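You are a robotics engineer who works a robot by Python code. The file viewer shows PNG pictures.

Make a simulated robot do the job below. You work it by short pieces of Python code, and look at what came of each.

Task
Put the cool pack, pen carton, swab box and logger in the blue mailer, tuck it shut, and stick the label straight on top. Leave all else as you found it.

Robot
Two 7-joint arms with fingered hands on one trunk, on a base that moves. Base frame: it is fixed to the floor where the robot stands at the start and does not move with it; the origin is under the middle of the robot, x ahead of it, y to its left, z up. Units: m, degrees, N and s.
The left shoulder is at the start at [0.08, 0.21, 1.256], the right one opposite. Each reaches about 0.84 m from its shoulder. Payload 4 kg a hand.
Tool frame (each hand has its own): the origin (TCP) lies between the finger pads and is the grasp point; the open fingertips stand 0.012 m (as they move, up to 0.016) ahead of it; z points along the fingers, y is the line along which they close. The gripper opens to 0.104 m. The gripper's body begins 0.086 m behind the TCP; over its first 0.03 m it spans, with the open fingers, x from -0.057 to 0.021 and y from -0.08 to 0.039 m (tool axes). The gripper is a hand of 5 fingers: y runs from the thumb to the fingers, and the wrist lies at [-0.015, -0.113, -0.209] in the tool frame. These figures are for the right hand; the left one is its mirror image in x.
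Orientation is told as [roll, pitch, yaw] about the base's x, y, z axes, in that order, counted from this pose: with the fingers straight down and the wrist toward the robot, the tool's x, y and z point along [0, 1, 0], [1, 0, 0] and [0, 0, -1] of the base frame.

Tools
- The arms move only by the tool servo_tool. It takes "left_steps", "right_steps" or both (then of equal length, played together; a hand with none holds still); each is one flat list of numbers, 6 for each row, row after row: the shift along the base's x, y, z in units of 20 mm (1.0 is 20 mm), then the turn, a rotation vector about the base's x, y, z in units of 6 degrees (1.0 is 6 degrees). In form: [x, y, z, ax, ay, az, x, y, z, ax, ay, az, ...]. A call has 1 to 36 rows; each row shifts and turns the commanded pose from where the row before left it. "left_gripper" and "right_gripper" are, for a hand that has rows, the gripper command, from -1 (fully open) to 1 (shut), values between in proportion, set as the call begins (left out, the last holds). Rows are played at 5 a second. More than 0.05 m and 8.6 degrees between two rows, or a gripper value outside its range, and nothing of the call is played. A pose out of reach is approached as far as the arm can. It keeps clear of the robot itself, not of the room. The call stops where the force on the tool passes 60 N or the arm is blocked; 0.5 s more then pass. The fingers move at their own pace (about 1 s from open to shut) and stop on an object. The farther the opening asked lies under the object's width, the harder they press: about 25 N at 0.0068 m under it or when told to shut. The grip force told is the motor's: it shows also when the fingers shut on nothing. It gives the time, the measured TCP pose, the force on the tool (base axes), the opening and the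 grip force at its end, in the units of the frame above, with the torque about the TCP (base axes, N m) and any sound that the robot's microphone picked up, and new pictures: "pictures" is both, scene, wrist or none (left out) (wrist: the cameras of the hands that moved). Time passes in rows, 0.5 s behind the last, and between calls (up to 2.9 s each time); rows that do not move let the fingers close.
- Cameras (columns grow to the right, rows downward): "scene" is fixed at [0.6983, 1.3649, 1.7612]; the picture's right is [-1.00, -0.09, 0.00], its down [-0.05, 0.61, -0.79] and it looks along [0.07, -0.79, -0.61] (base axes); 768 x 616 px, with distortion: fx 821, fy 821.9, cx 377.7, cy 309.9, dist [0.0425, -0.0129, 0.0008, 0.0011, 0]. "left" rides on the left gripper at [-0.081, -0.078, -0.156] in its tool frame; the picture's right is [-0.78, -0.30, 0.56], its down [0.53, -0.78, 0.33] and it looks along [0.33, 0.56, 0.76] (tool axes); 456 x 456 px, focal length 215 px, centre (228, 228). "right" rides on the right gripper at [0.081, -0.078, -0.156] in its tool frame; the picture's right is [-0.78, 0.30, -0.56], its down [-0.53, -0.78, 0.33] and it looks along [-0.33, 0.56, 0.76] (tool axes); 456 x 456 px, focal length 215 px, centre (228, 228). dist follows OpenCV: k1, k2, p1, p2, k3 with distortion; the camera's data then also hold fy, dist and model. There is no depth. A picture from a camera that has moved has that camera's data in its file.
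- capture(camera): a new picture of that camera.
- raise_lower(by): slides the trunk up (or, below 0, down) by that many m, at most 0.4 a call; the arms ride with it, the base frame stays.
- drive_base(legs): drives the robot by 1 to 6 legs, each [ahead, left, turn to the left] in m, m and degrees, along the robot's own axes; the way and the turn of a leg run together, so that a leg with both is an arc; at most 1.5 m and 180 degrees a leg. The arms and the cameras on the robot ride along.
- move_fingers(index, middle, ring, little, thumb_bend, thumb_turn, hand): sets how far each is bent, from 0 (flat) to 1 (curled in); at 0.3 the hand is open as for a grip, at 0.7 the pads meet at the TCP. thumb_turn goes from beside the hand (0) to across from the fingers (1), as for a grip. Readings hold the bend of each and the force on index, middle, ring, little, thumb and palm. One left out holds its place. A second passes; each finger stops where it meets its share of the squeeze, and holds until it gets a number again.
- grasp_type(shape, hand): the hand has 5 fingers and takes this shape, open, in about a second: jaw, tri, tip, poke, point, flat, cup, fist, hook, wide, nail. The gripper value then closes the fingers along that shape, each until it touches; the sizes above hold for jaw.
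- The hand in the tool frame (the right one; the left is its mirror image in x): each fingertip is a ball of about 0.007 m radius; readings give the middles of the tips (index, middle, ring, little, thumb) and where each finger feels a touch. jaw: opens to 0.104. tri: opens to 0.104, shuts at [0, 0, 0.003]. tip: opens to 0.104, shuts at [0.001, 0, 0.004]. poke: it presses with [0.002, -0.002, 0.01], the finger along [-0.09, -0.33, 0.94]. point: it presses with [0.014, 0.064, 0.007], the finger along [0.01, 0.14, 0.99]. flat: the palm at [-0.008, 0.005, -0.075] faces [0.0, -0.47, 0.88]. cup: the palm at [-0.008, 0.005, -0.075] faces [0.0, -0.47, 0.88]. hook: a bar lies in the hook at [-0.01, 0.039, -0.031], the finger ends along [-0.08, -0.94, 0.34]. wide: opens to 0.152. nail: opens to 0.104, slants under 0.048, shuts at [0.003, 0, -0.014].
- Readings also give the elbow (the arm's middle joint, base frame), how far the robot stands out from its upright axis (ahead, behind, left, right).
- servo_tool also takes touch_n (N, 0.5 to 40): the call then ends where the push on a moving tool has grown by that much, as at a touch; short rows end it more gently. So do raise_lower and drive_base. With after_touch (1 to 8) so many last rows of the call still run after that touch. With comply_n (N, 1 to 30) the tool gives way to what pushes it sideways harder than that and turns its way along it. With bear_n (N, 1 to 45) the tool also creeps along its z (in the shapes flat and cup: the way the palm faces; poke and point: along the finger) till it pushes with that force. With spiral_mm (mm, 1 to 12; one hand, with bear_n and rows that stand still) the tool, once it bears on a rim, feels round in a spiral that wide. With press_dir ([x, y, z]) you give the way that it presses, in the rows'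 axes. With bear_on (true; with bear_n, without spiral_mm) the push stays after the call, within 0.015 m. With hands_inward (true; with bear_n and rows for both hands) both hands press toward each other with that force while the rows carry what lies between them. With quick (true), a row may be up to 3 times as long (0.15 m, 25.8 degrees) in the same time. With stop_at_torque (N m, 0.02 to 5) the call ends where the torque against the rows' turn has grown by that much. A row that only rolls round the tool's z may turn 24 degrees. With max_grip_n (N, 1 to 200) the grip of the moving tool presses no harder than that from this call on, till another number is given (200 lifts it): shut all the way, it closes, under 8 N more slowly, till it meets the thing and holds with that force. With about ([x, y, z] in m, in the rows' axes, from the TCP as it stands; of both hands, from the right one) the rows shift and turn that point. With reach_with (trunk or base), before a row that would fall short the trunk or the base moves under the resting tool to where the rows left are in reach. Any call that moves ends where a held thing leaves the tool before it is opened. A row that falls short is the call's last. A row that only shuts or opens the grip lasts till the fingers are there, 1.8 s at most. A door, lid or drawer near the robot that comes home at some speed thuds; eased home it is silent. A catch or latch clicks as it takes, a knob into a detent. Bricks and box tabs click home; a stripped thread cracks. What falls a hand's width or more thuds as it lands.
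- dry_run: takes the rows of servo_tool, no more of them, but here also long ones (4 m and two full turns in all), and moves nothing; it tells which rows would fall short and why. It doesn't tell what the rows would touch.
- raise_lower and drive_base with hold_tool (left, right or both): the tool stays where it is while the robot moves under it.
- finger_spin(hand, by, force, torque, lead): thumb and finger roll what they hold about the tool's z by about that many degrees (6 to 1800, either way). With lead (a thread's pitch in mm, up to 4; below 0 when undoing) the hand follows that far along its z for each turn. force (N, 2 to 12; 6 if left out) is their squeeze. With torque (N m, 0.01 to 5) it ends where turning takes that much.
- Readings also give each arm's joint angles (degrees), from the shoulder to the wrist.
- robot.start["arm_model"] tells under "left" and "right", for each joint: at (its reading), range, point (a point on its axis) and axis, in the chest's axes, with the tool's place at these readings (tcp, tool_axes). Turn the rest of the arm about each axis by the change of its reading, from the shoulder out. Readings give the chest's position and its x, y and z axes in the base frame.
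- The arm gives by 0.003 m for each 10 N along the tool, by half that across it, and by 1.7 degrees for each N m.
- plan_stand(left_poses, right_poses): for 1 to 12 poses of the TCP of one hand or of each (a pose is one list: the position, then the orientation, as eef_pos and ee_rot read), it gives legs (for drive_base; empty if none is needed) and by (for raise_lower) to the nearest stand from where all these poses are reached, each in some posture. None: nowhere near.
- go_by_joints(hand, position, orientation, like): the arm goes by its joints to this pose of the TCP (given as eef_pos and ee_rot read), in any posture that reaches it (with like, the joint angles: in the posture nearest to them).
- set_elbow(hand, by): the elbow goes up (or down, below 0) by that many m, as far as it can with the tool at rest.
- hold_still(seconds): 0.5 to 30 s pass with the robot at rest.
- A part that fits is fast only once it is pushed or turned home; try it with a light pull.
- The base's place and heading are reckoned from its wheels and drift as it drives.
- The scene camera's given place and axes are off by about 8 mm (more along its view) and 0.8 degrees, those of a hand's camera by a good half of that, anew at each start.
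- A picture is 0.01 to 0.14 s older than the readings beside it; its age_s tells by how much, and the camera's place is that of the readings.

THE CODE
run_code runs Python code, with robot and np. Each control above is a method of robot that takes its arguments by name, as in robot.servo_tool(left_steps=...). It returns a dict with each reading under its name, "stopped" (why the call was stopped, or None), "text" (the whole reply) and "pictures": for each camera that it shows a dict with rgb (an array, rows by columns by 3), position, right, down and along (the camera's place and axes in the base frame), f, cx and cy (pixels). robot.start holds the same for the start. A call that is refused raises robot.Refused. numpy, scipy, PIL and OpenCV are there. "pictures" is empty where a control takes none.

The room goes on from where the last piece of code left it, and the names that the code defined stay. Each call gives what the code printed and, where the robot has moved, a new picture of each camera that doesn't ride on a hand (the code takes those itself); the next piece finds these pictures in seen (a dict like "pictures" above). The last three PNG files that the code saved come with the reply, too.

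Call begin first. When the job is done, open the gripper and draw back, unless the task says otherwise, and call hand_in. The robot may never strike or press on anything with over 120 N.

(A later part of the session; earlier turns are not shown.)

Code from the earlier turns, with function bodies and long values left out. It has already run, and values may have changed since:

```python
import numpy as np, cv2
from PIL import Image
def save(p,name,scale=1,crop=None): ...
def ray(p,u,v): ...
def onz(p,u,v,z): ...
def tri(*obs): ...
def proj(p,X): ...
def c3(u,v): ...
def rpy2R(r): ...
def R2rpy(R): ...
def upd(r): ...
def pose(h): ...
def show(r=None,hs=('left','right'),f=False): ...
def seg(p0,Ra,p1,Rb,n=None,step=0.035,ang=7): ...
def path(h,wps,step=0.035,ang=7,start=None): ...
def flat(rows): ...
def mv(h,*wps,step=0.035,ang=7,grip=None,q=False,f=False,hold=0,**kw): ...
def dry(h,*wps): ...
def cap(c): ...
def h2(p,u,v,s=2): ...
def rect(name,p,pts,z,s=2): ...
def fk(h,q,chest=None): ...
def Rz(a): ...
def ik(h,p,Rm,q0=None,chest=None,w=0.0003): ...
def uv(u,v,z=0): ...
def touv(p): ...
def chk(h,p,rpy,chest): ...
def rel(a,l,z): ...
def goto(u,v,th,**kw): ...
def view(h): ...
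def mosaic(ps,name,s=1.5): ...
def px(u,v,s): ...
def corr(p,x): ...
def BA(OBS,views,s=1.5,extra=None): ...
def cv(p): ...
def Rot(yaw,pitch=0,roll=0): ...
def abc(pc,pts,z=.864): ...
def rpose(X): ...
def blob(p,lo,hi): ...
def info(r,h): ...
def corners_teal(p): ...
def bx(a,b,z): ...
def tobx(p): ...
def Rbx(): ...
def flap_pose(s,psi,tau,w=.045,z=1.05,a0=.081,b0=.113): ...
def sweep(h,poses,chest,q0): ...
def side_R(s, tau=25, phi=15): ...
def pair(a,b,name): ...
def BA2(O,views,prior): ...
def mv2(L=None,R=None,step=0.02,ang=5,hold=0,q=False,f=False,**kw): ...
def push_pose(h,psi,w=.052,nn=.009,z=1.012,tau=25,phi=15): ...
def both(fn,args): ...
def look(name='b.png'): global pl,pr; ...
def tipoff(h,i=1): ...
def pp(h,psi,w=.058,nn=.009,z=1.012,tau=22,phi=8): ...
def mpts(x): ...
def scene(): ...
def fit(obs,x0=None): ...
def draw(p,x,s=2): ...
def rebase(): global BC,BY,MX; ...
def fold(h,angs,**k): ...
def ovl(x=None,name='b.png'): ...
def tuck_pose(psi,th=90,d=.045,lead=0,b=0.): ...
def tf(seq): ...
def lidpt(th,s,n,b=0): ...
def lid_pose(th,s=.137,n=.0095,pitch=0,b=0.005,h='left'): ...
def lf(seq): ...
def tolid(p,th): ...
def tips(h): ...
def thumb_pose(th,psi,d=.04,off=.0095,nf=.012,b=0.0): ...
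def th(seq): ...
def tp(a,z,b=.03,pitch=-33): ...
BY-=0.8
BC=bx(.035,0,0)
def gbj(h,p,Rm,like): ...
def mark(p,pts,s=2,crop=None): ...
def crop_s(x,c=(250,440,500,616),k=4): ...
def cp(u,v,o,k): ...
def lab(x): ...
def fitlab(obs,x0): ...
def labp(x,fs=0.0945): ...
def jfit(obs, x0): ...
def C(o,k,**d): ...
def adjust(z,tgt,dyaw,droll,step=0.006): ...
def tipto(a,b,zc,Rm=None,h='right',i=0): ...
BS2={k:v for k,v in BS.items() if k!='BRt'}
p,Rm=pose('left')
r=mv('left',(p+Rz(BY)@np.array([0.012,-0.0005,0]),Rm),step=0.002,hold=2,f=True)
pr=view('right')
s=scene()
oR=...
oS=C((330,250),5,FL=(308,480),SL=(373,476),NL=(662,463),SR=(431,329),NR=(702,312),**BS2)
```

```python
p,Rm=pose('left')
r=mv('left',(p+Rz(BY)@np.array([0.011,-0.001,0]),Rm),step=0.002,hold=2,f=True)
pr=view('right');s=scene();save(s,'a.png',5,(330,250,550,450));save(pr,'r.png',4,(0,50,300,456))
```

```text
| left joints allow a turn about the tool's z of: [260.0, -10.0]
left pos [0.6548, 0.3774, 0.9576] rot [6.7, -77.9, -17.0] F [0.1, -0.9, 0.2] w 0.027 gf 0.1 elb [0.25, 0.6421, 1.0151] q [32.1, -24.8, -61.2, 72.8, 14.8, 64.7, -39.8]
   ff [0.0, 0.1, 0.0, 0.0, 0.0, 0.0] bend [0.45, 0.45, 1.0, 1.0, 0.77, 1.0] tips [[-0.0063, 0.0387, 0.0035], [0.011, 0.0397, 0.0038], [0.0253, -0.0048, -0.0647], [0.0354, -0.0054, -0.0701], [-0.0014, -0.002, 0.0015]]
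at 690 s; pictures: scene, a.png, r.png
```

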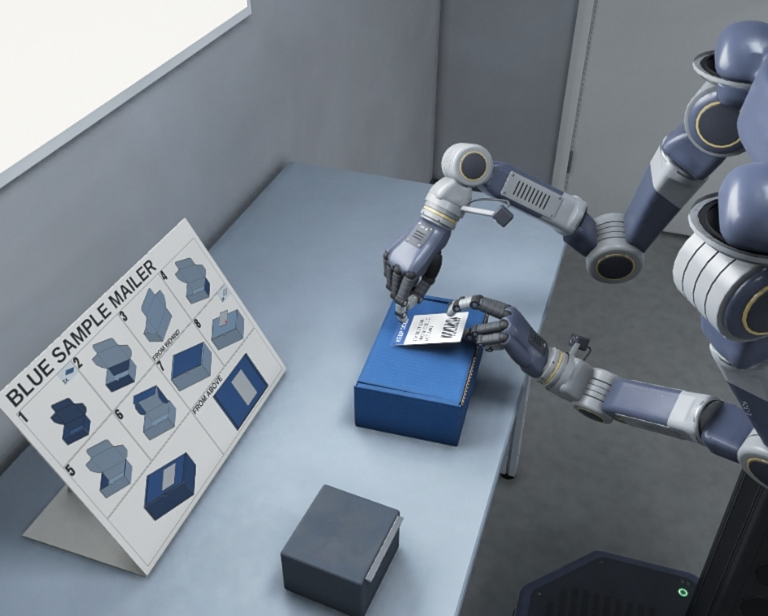

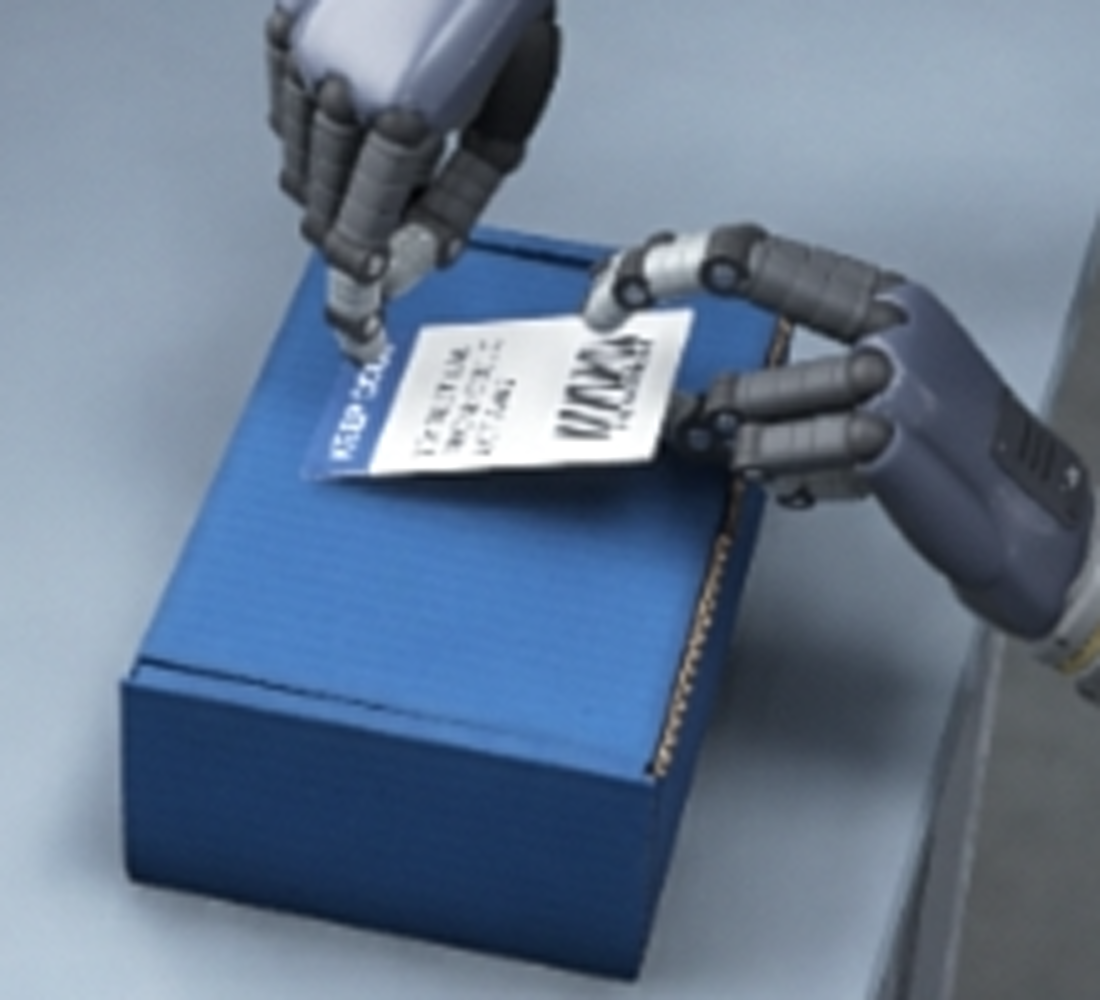

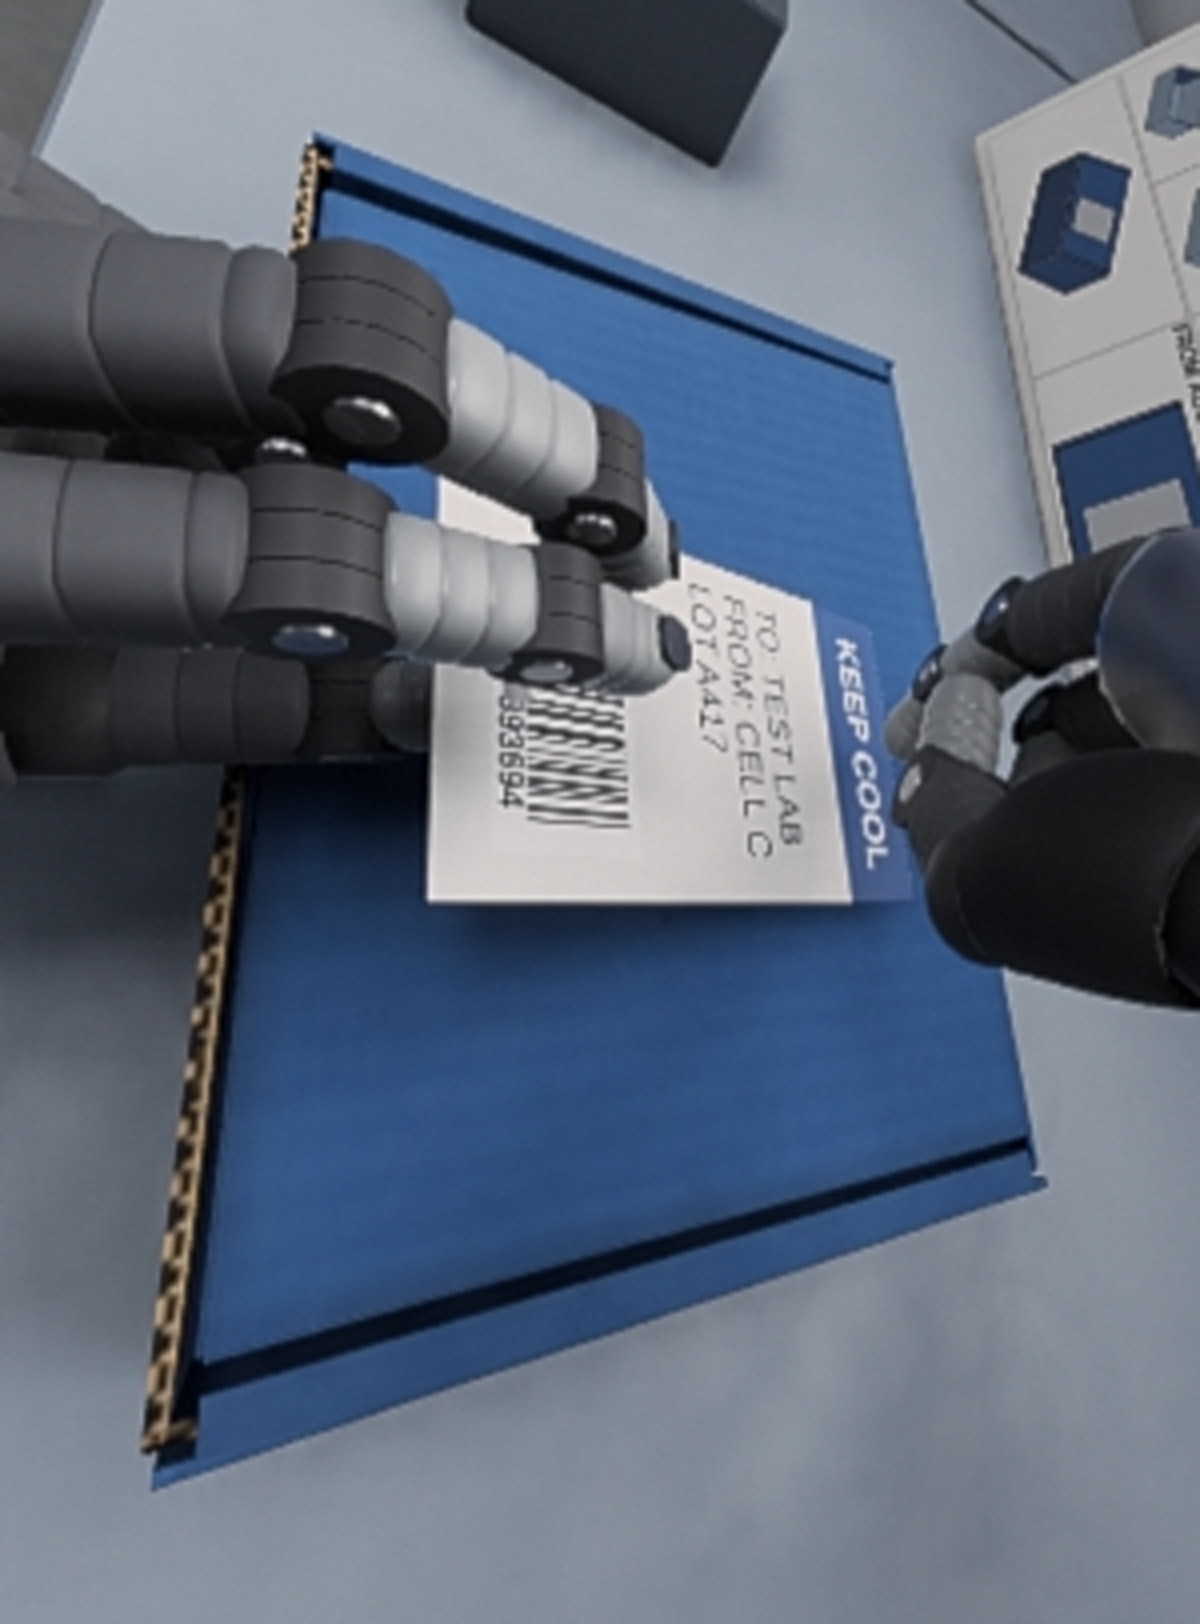

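```python
pr0,s0=pr,s
p,Rm=pose('left')
r=mv('left',(p+Rz(BY)@np.array([-0.009,0,0]),Rm),step=0.003,hold=2,f=True)
pr=view('right');s=scene();save(s,'a.png',5,(330,250,550,450));save(pr,'r.png',4,(0,50,300,456))
```

```text
| left joints allow a turn about the tool's z of: [260.0, -10.0]
left pos [0.6468, 0.3792, 0.9591] rot [6.5, -77.9, -16.9] F [0.3, -1.0, 0.4] w 0.027 gf 0.0 elb [0.2447, 0.6436, 1.0143] q [30.3, -25.9, -59.6, 73.4, 14.3, 65.4, -39.9]
   ff [0.0, 0.0, 0.1, 0.1, 0.0, 0.0] bend [0.45, 0.45, 1.0, 1.0, 0.77, 1.0] tips [[-0.0063, 0.0387, 0.0035], [0.011, 0.0397, 0.0038], [0.0253, -0.0048, -0.0647], [0.0354, -0.0054, -0.0701], [-0.0014, -0.002, 0.0015]]
at 691 s; pictures: scene, a.png, r.png
```

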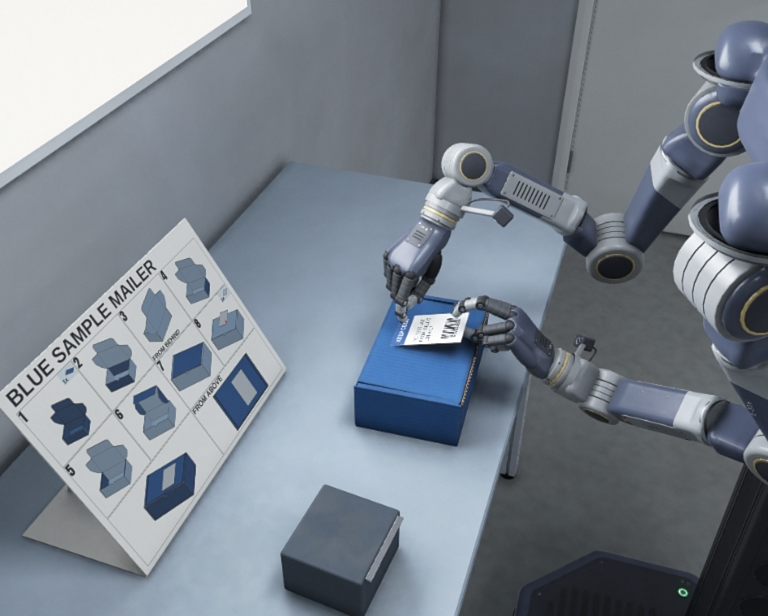

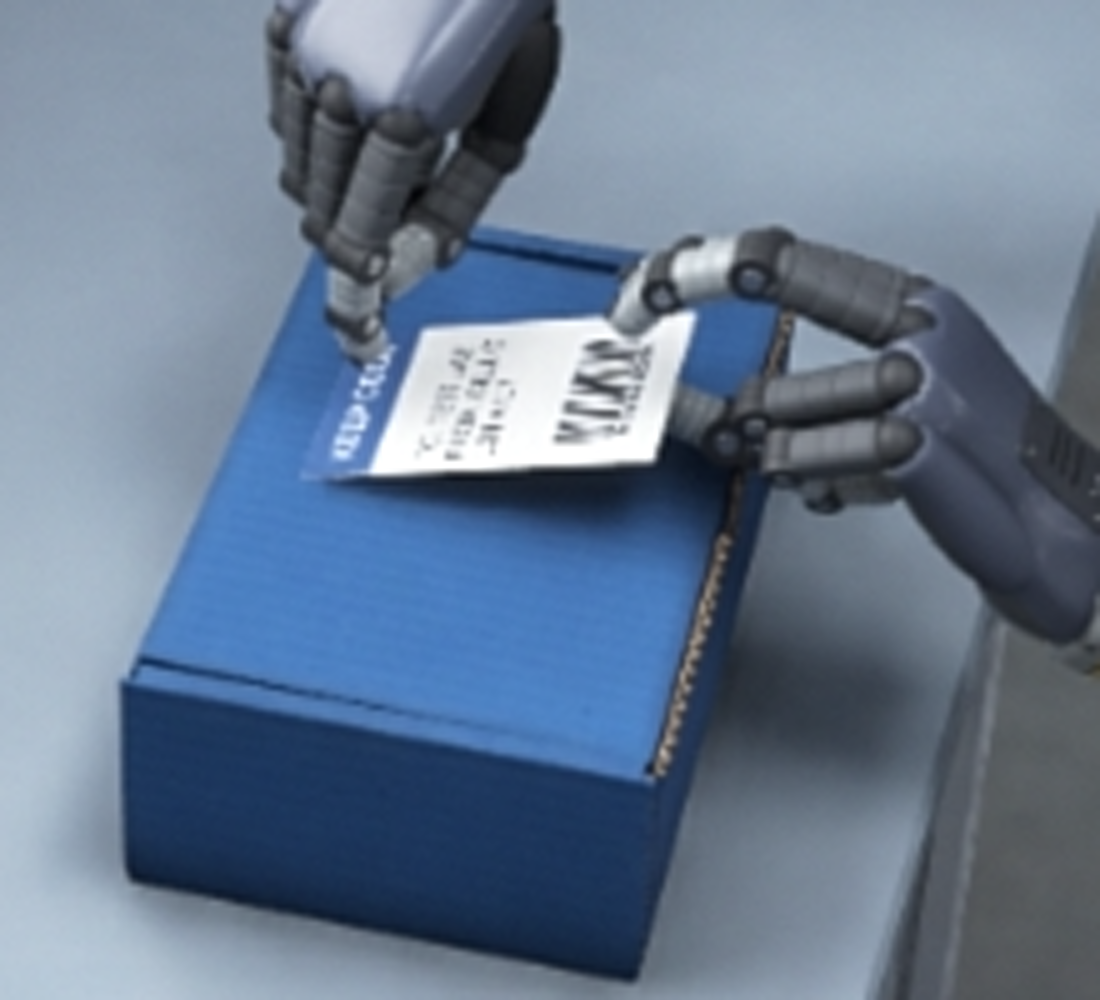

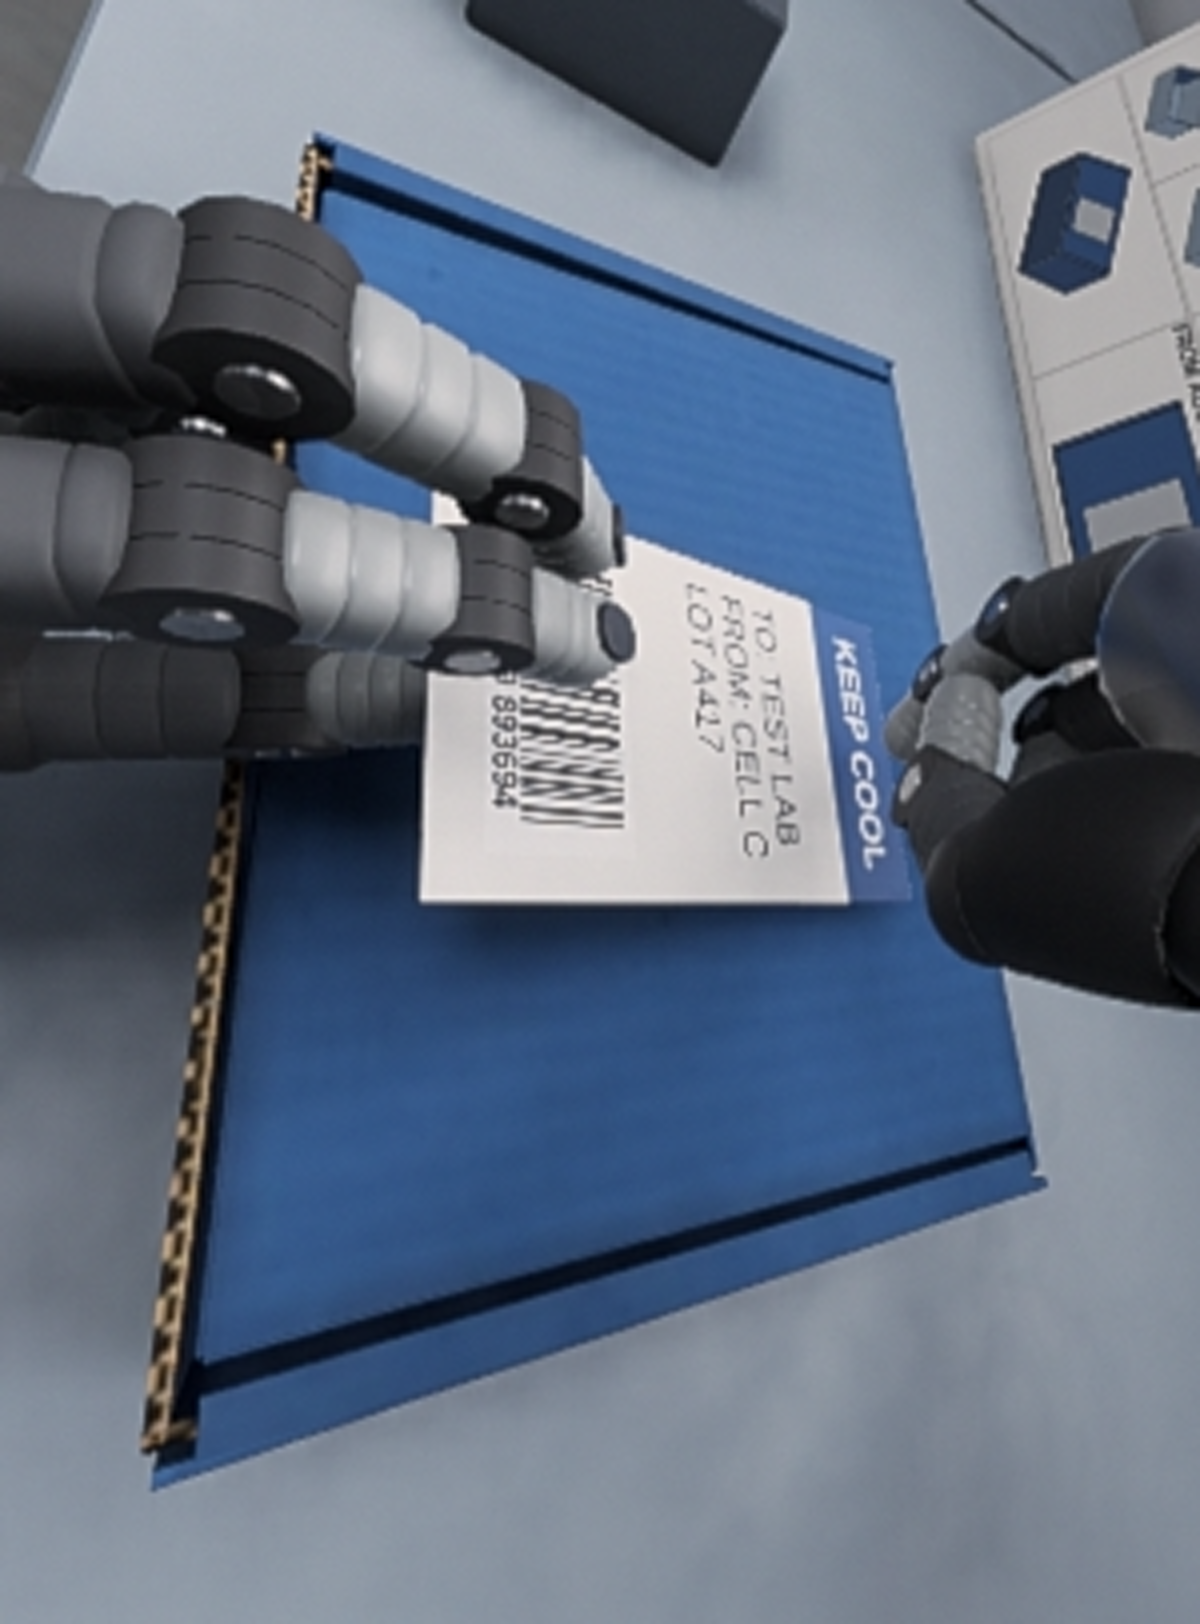

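```python
p,Rm=pose('left');A=Rz(BY)@np.array([1.,0,0])
r=mv('left',(p+A*0.009,Rm),step=0.002,hold=1,q=True)
r=mv('left',(p-A*0.002,Rm),step=0.003,q=True)
r=mv('left',(p-A*0.018,Rm),step=0.002,hold=3,f=True);print(r['text'][-300:])
pr=view('right');s=scene();save(s,'a.png',5,(330,250,550,450));save(pr,'r.png',4,(0,50,300,456))
```

```text
| left joints allow a turn about the tool's z of: [260.0, -10.0]
left pos [0.6293, 0.3836, 0.9587] rot [6.6, -77.9, -17.0] F [-0.3, 0.1, -0.1] w 0.027 gf 0.1 elb [0.2331, 0.6474, 1.021] q [26.9, -28.0, -56.7, 74.4, 13.3, 66.8, -39.8]
   ff [0.0, 0.1, 0.0, 0.0, 0.0, 0.0] bend [0.45, 0.45, 1.0, 1.0, 0.77, 1.0] tips [[-0.0063, 0.0387, 0.0035], [0.011, 0.0397, 0.0038], [0.0253, -0.0048, -0.0647], [0.0354, -0.0054, -0.0701], [-0.0014, -0.002, 0.0015]]
 about the tool's z of: [260.0, -10.0]
trunk travel left (down, up): [-0.657, 0.183]
robot x, y, heading: [0.2595, 0.4838, -11.8]
stands out: [0.549, 0.27, 0.296, 0.309]
chest position: [0.2631, 0.4816, 1.282]
chest axes: [[0.9793, -0.2023, -0.0015], [0.2023, 0.9793, 0.0005], [0.0014, -0.0008, 1.0]]
at 697 s; pictures: scene, a.png, r.png
```

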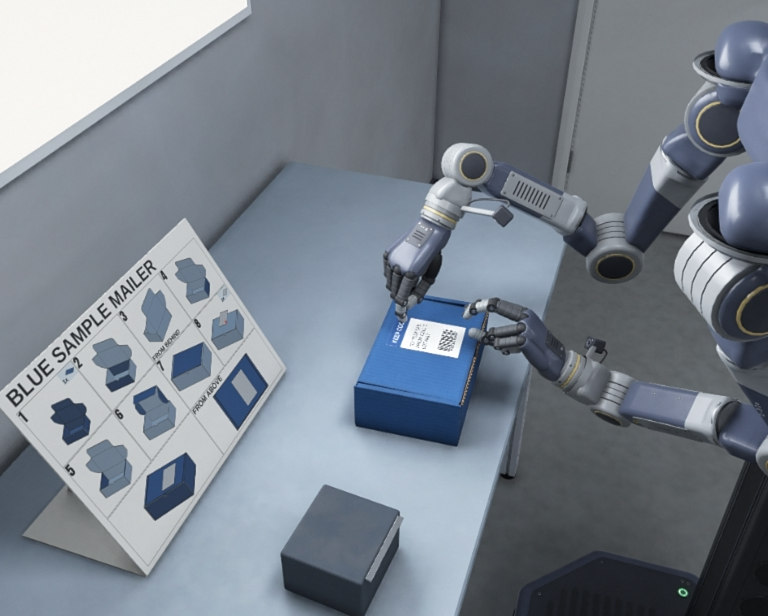

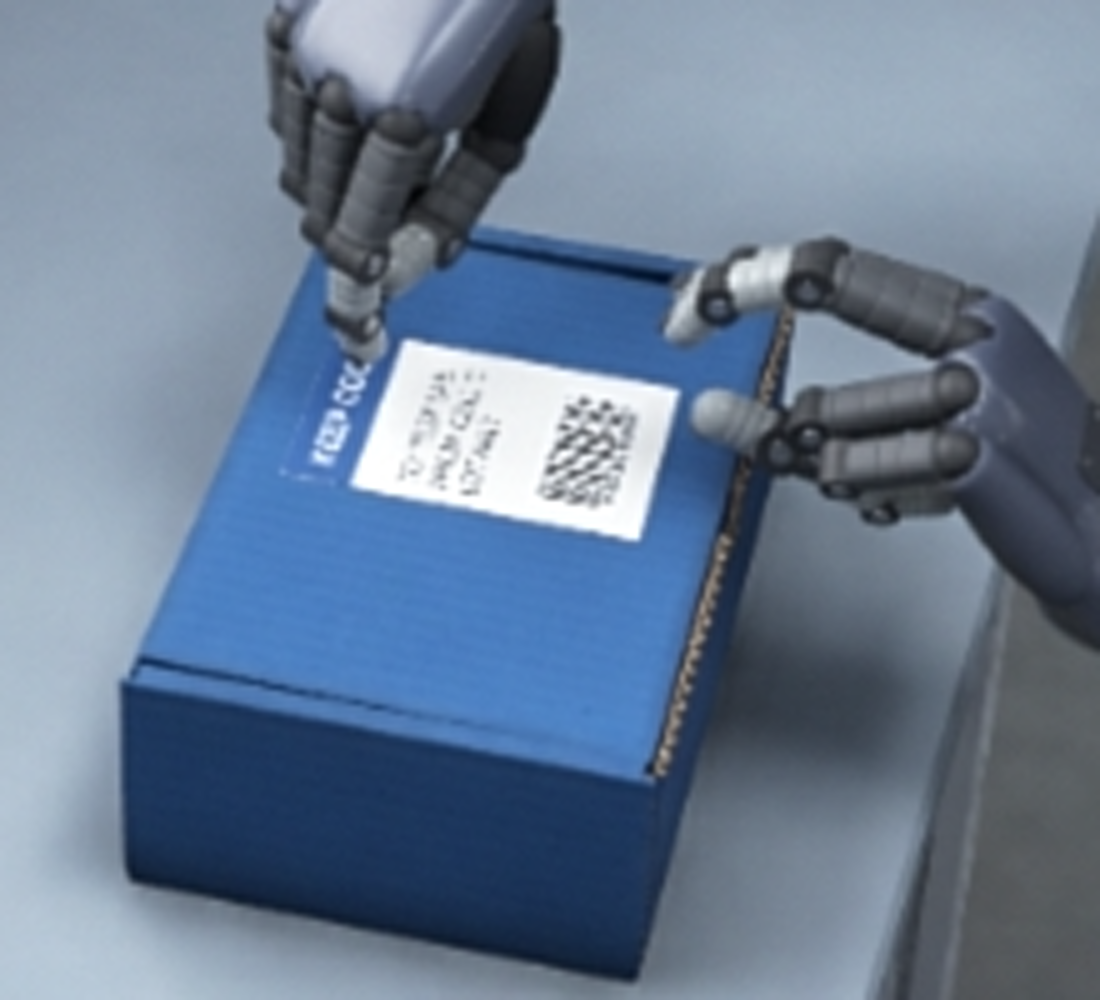

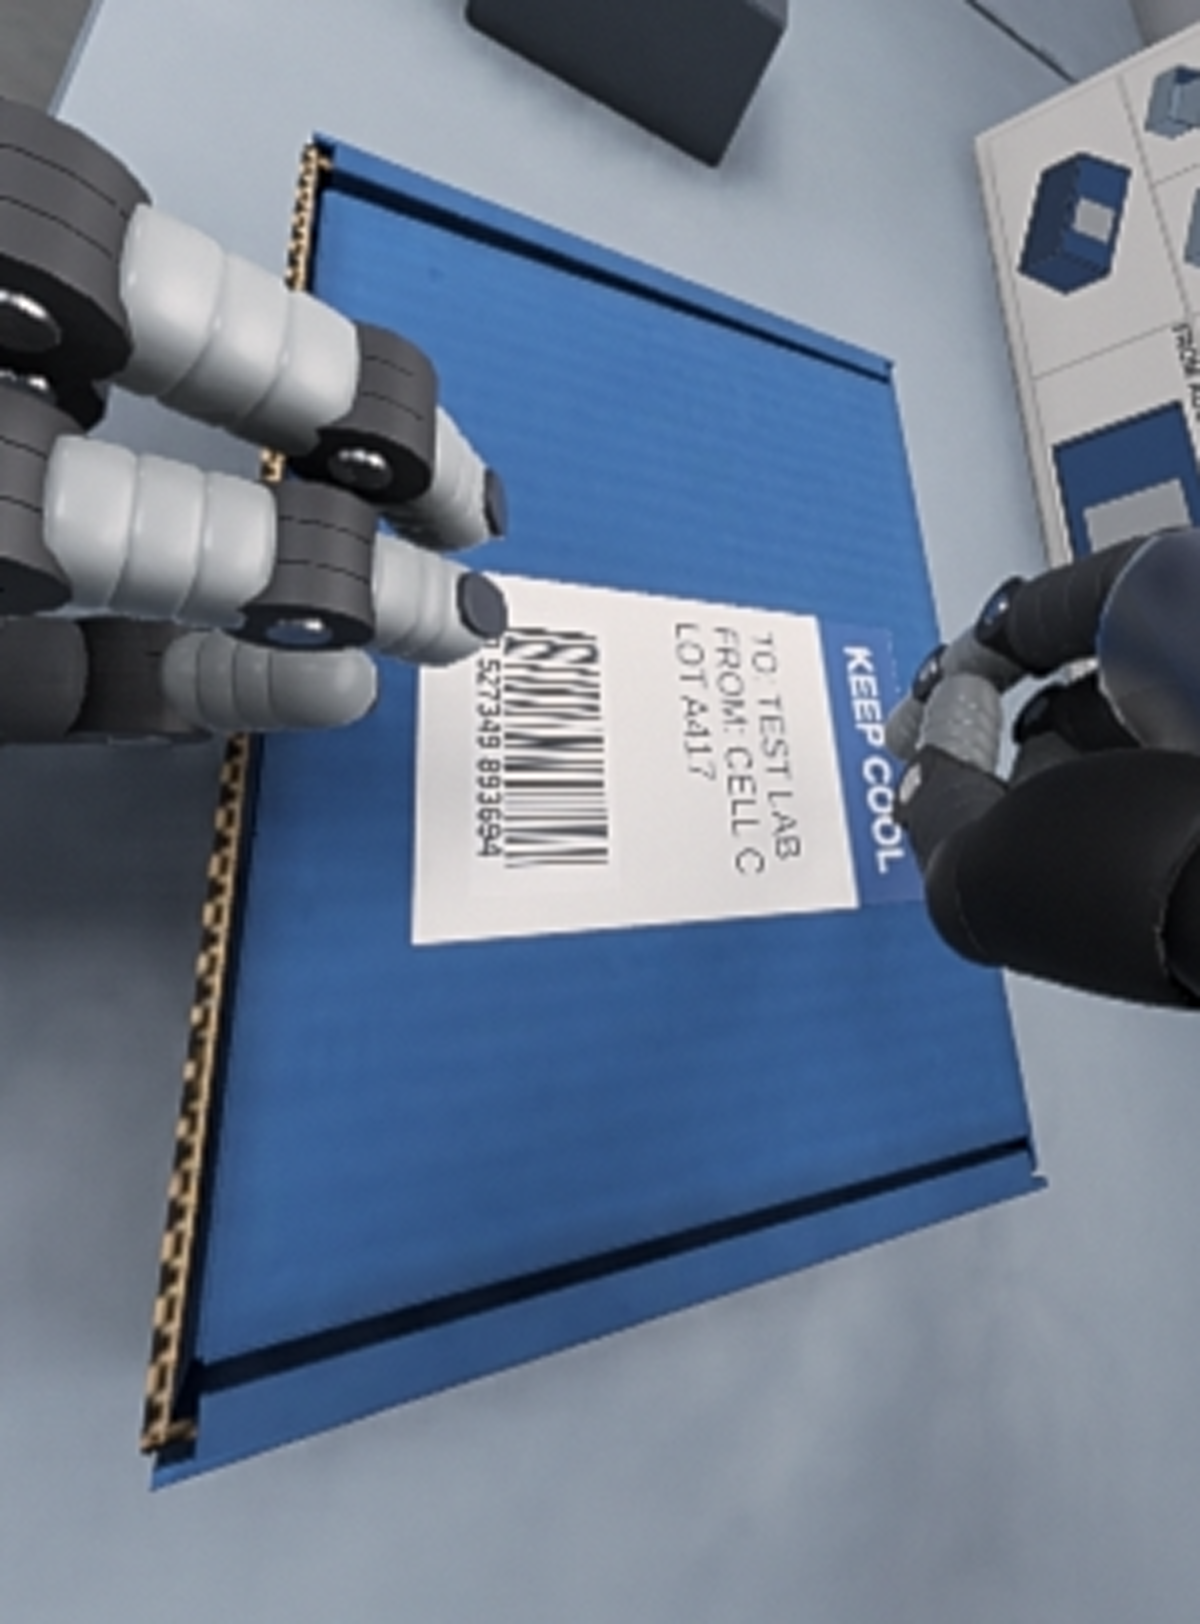

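```python
oR=C((0,50),4,NR=(411,945),SR=(858,907),SL=(817,618),FL=(890,628),FRt=(151,1492),BRt=(1048,1186),BLt=(893,361),FLt=(316,131))
oS=C((330,250),5,FL=(280,477),SL=(348,486),NL=(640,540),SR=(406,339),NR=(681,390),**BS2)
z=jfit([(pr,oR),(s,oS)],np.array([-.056,-.019,.93,0,-1,0]))
p,Rm=pose('left')
r=mv('left',(p-A*0.02+[0,0,0.015],Rm),(bx(-0.11,0.10,1.02),Rot(BY-10,-70)),step=0.02)
r=mv('right',(bx(0.045,-0.085,1.05),Rot(BY+60,-8)))
pr=view('right');s=scene()
def top(p,zc=0.932,k=4000):
    c=cv(p);aa,bb=np.meshgrid(np.arange(0.1,-0.1,-1/k),np.arange(0.14,-0.14,-1/k),indexing='ij')
    X=BC+(Rz(BY)@np.stack([aa.ravel(),bb.ravel(),0*aa.ravel()])).T+[0,0,zc]
    v=X-c['position'];d=v@np.array(c['along']);x=v@np.array(c['right'])/d;y=v@np.array(c['down'])/d
    if 'dist' in c:
        k1,k2,p1,p2,k3=c['dist'];r2=x*x+y*y;kk=1+k1*r2+k2*r2*r2;x,y=x*kk+2*p1*x*y+p2*(r2+2*x*x),y*kk+p1*(r2+2*y*y)+2*p2*x*y
    u=(c['cx']+c['f']*x).reshape(aa.shape).astype('f4');w=(c['cy']+c.get('fy',c['f'])*y).reshape(aa.shape).astype('f4')
    return cv2.remap(p['rgb'],u,w,cv2.INTER_CUBIC)
Image.fromarray(top(pr)).save('t1.png');Image.fromarray(top(s)).save('t2.png')
```

```text
label in box frame [-0.0541 -0.0191  0.9334  0.5684 -0.2895 -0.7145] stripe 0.0916 box [-0.0007 -0.0025  0.1141] res [-0.4  0.1  0.6  1.2  0.1 -0.5  0.  -0.1  0.2 -0.8 -1.7  0.8 -0.6  0.1 -0.2  0.5 -0.3  0.   0.5  0.8 -0.6  0.1  0.   0.6 -0.1 -0.4  1.1 -0.  -0.3 -0.7  0.7
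 -0.1 -0.2 -0.1]
{'NR': [-0.0537, -0.0581, 0.9339], 'NL': [-0.0544, 0.0199, 0.9329], 'FR': [0.0613, -0.057, 0.9345], 'FL': [0.0606, 0.021, 0.9335]}
  | left joints allow a turn about the tool's z of: [100.0, -60.0]
left pos [0.6112, 0.5028, 1.0192] rot [-0.5, -70.2, -19.2] F [-0.4, -0.2, 0.0] w 0.027 gf 0.2 elb [0.1643, 0.7565, 1.0919] q [-8.1, -47.5, -15.1, 110.8, 9.2, 45.3, -20.1]
  | right joints allow a turn about the tool's z of: [100.0, -160.0]
right pos [0.733, 0.2966, 1.0518] rot [0.0, -7.9, 50.0] F [-0.4, -0.1, -0.5] w 0.0122 gf 0.1 elb [0.4397, 0.1696, 1.0343] q [17.6, 37.4, -22.1, 97.4, 50.3, -97.0, -35.2]
at 701 s; pictures: scene, t1.png, t2.png
```

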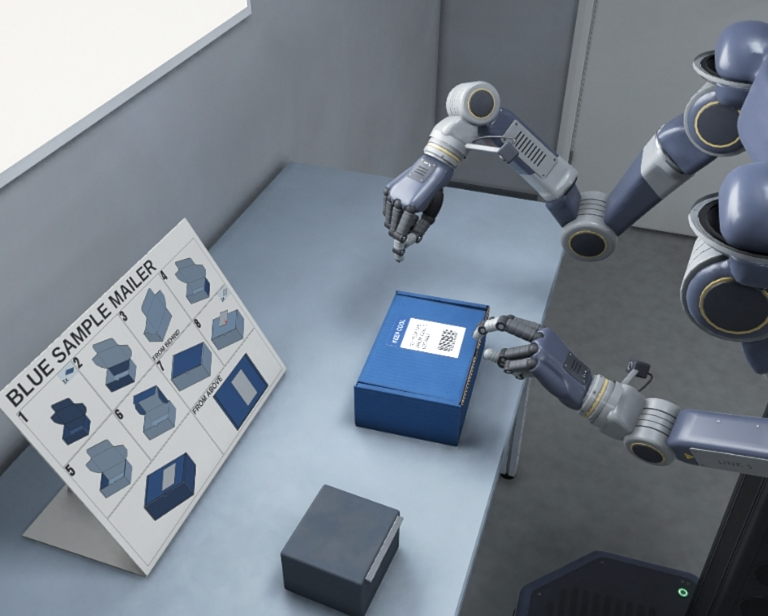

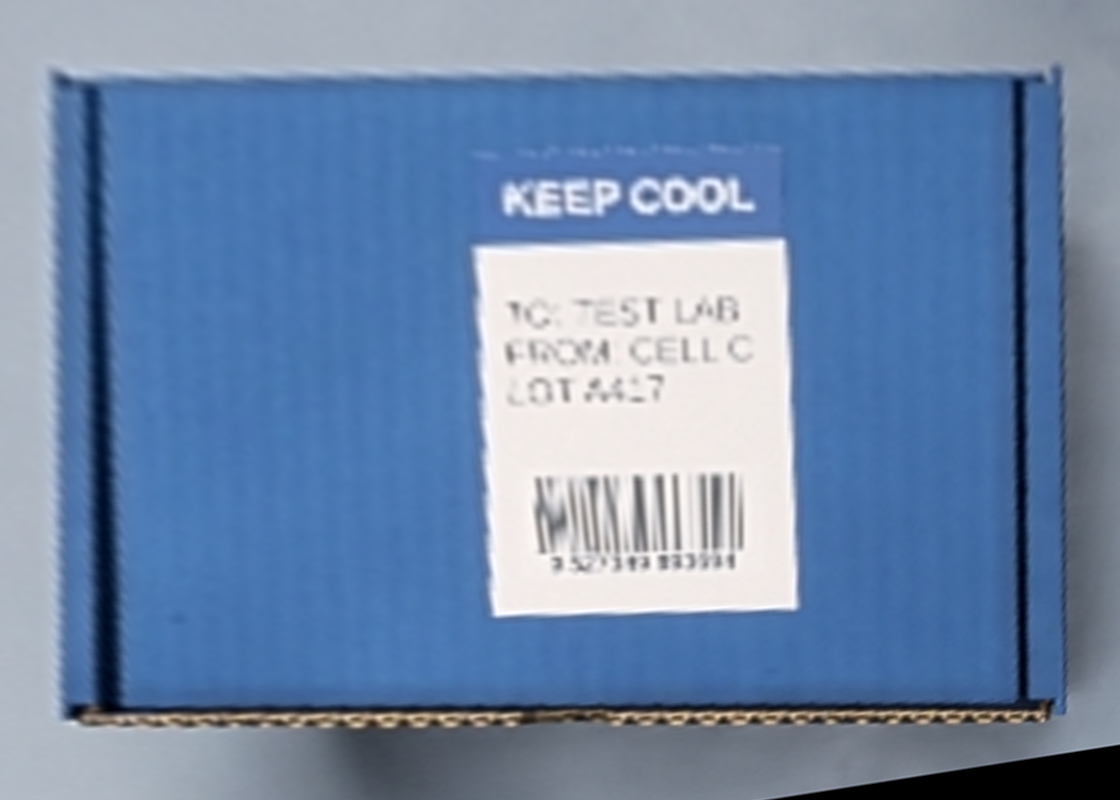

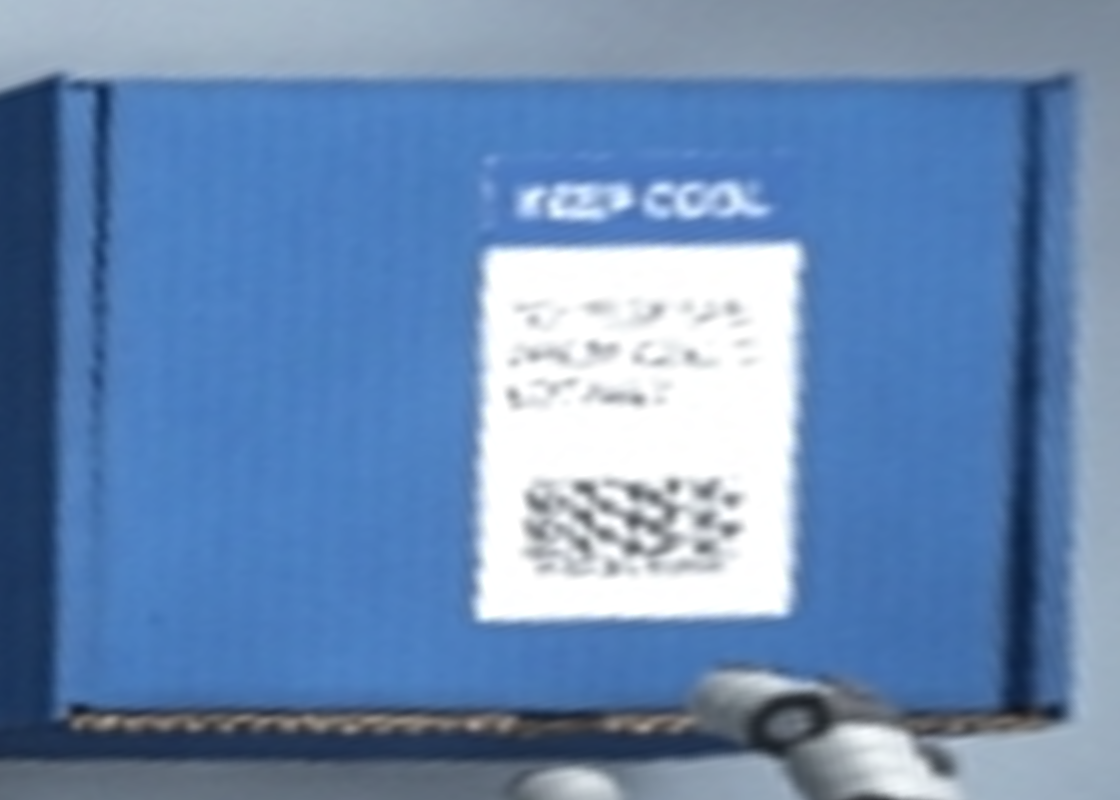

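```python
r=mv('left',(bx(-0.10,0.21,1.05),Rot(BY-35,-50)),step=0.03)
def press(a,b,n=5,hold=3,z0=0.955):
    r=mv('right',tipto(a,b,z0),step=0.02,q=True)
    r=mv('right',tipto(a,b,0.928),step=0.002,touch_n=2,q=True) if False else upd(robot.servo_tool(right_steps=[0,0,-0.12,0,0,0]*12,touch_n=2))
    zt=tobx(tips('right')[0])
    r=upd(robot.servo_tool(right_steps=[0]*6*hold,bear_n=n,press_dir=[0,0,-1]))
    print((a,b),'touch',zt.round(4),'pressed',tobx(tips('right')[0]).round(4),'F',r.get('right_mean force'),r['right_finger forces'],r['stopped'],[l for l in r['text'].split('\n') if 'sound' in l or 'heard' in l])
    p,Rm=pose('right');r=mv('right',(p+[0,0,z0-tobx(tips('right')[0])[2]],Rm),step=0.008,q=True)
r=mv('right',tipto(0.003,-0.021,0.99),step=0.03,q=True)
press(0.003,-0.021,6,8)
r=mv('right',(bx(0.045,-0.085,1.05),Rot(BY+60,-8)))
pr=view('right');s=scene();pl=view('left')
Image.fromarray(top(pr)).save('t1.png');save(pl,'l.png',2)
```

```text
| left joints allow a turn about the tool's z of: [200.0, -70.0]
left pos [0.6432, 0.6156, 1.052] rot [0.3, -50.0, -45.3] F [-0.2, -0.4, 0.2] w 0.027 gf 0.0 elb [0.219, 0.8981, 1.1723] q [-45.2, -66.3, 45.5, 124.7, -20.4, 29.6, 58.6]
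(0.003, -0.021) touch [ 0.0011 -0.0224  0.9423] pressed [ 0.0017 -0.0242  0.9435] F [0.48, -0.5, 5.66] [7.7, 0.1, 0.0, 0.0, 0.0, 0.0] None []
  | right joints allow a turn about the tool's z of: [100.0, -150.0]
right pos [0.7351, 0.2944, 1.0497] rot [0.0, -7.9, 50.3] F [0.4, -0.8, 0.4] w 0.0121 gf 0.1 elb [0.4372, 0.1764, 1.0319] q [17.5, 37.0, -21.4, 96.7, 50.3, -96.9, -36.5]
at 711 s; pictures: scene, t1.png, l.png
```

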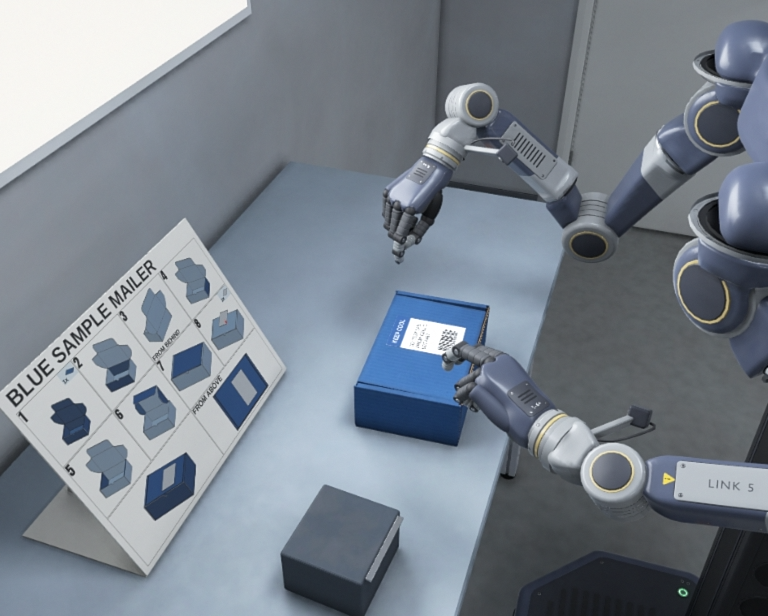

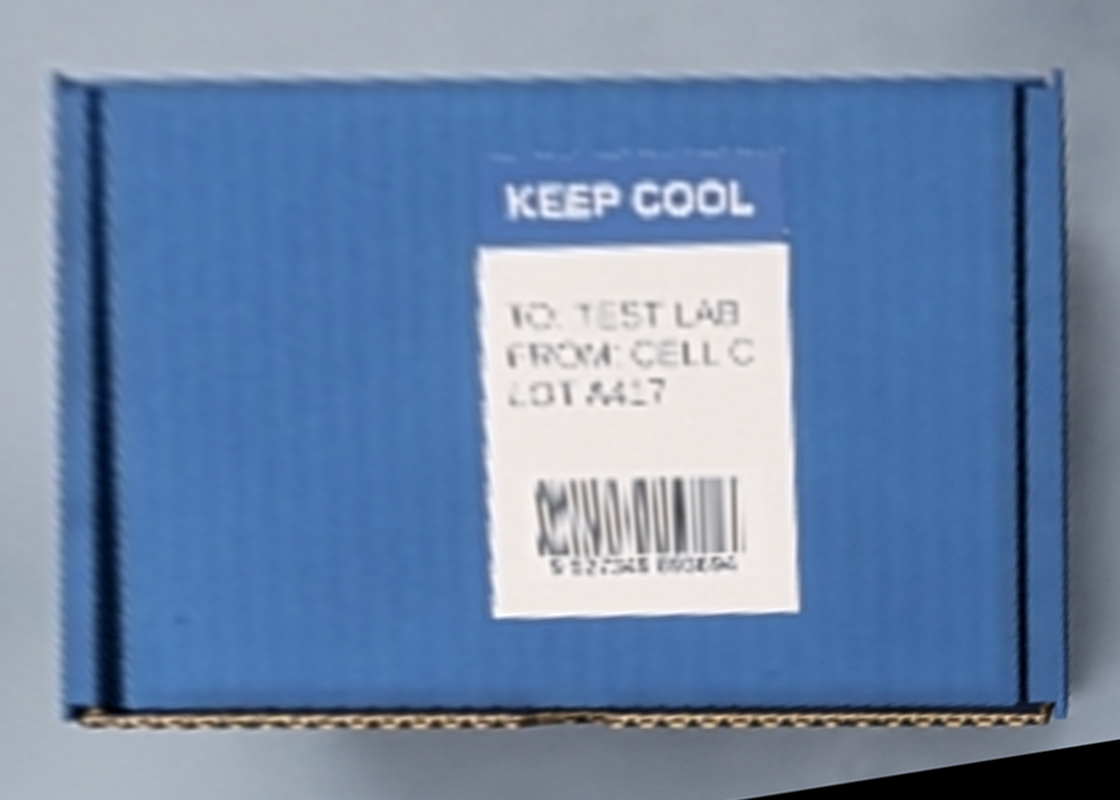

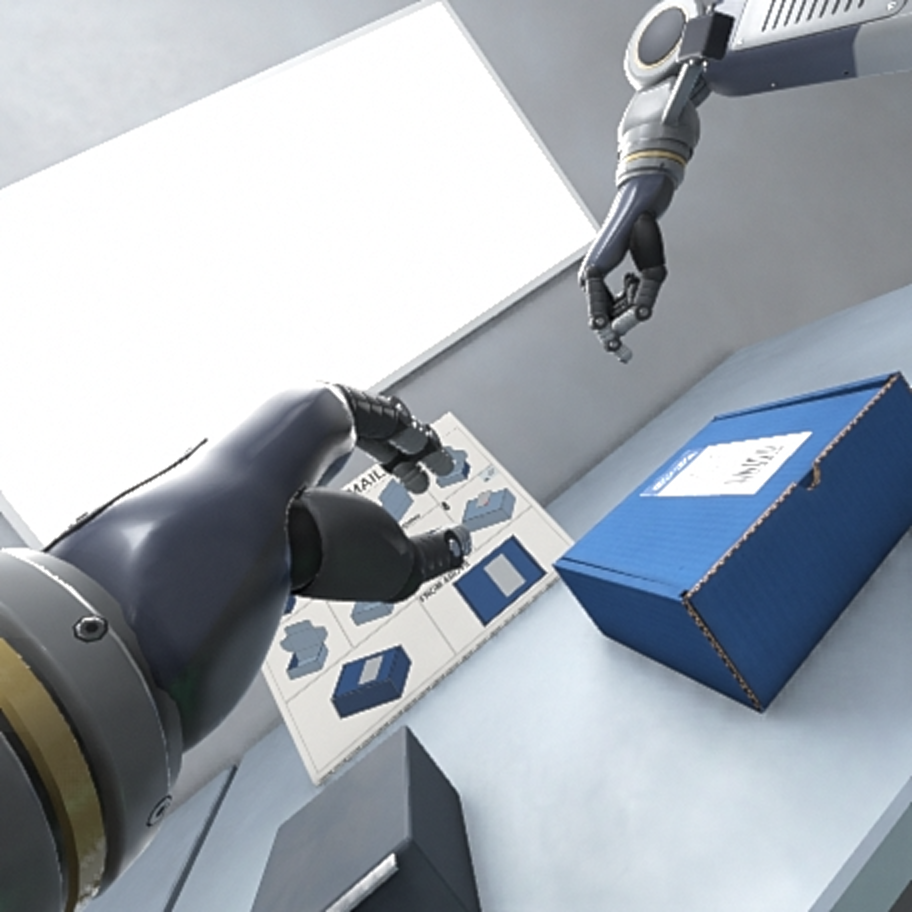

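```python
r=mv('right',tipto(0.05,-0.019,0.99),step=0.03,q=True)
for i,a in enumerate((0.050,0.027,0.004,-0.020,-0.043)):
    for b in (-0.019,-0.047,0.009): press(a,b,6,5)
r=mv('right',(bx(0.045,-0.085,1.05),Rot(BY+60,-8)))
pr=view('right');s=scene();pl=view('left')
Image.fromarray(top(pr)).save('t1.png');save(pl,'l.png',5,(260,170,456,370))
```

```text
(0.05, -0.019) touch [ 0.0517 -0.0171  0.9436] pressed [ 0.0497 -0.0166  0.9422] F [-0.85, 0.49, 5.69] [6.9, 0.0, 0.1, 0.0, 0.0, 0.1] None []
(0.05, -0.047) touch [ 0.0522 -0.0462  0.944 ] pressed [ 0.0513 -0.0464  0.9415] F [-0.9, -0.01, 5.39] [6.9, 0.1, 0.1, 0.1, 0.0, 0.0] None []
(0.05, 0.009) touch [0.0496 0.0079 0.9431] pressed [0.0474 0.0087 0.943 ] F [-0.61, -0.21, 4.62] [5.2, 0.0, 0.0, 0.0, 0.1, 0.1] None []
(0.027, -0.019) touch [ 0.0295 -0.0212  0.9423] pressed [ 0.0267 -0.0202  0.9399] F [-0.49, -0.6, 4.4] [5.6, 0.0, 0.0, 0.0, 0.1, 0.0] None []
(0.027, -0.047) touch [ 0.0265 -0.0455  0.9427] pressed [ 0.0254 -0.0459  0.9408] F [-0.28, 0.18, 5.1] [6.0, 0.1, 0.1, 0.0, 0.0, 0.1] None []
(0.027, 0.009) touch [0.0263 0.0108 0.9423] pressed [0.0282 0.008  0.9415] F [-0.16, -0.13, 5.31] [6.2, 0.1, 0.1, 0.0, 0.1, 0.0] None []
(0.004, -0.019) touch [ 0.002  -0.0161  0.9422] pressed [ 0.003  -0.0159  0.9416] F [-0.18, 0.16, 4.94] [6.3, 0.1, 0.0, 0.0, 0.1, 0.0] None []
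(0.004, -0.047) touch [ 0.006  -0.0458  0.9425] pressed [ 0.0066 -0.0461  0.9412] F [-0.26, -0.31, 5.27] [5.6, 0.1, 0.0, 0.0, 0.0, 0.1] None []
(0.004, 0.009) touch [0.0045 0.0099 0.9422] pressed [0.0038 0.0117 0.9416] F [-0.88, -0.06, 5.43] [4.9, 0.1, 0.0, 0.0, 0.0, 0.0] None []
(-0.02, -0.019) touch [-0.0183 -0.0202  0.9412] pressed [-0.0184 -0.02    0.941 ] F [-0.19, -0.06, 4.58] [5.5, 0.0, 0.0, 0.1, 0.0, 0.0] None []
(-0.02, -0.047) touch [-0.0204 -0.0462  0.9405] pressed [-0.0202 -0.0459  0.9404] F [-0.68, -0.03, 4.99] [6.5, 0.0, 0.1, 0.0, 0.1, 0.0] None []
(-0.02, 0.009) touch [-0.0195  0.0086  0.9418] pressed [-0.0186  0.0095  0.9401] F [0.04, 0.17, 4.83] [6.2, 0.1, 0.0, 0.0, 0.0, 0.0] None []
(-0.043, -0.019) touch [-0.0432 -0.0205  0.9403] pressed [-0.043  -0.0207  0.94  ] F [-0.48, -0.15, 4.49] [5.7, 0.1, 0.0, 0.0, 0.0, 0.1] None []
(-0.043, -0.047) touch [-0.0438 -0.0456  0.9398] pressed [-0.0428 -0.0455  0.94  ] F [0.02, -0.21, 4.08] [7.3, 0.0, 0.0, 0.0, 0.0, 0.1] None []
(-0.043, 0.009) touch [-0.0422  0.0085  0.9402] pressed [-0.0424  0.0086  0.9394] F [-0.01, -0.19, 5.04] [5.6, 0.0, 0.0, 0.1, 0.0, 0.0] None []
  | right joints allow a turn about the tool's z of: [100.0, -150.0]
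right pos [0.7365, 0.2956, 1.0503] rot [0.1, -8.2, 50.2] F [-0.6, 0.4, -0.1] w 0.0126 gf 0.0 elb [0.4425, 0.184, 1.0304] q [14.3, 36.4, -16.9, 96.5, 48.5, -98.2, -37.9]
at 788 s; pictures: scene, t1.png, l.png
```

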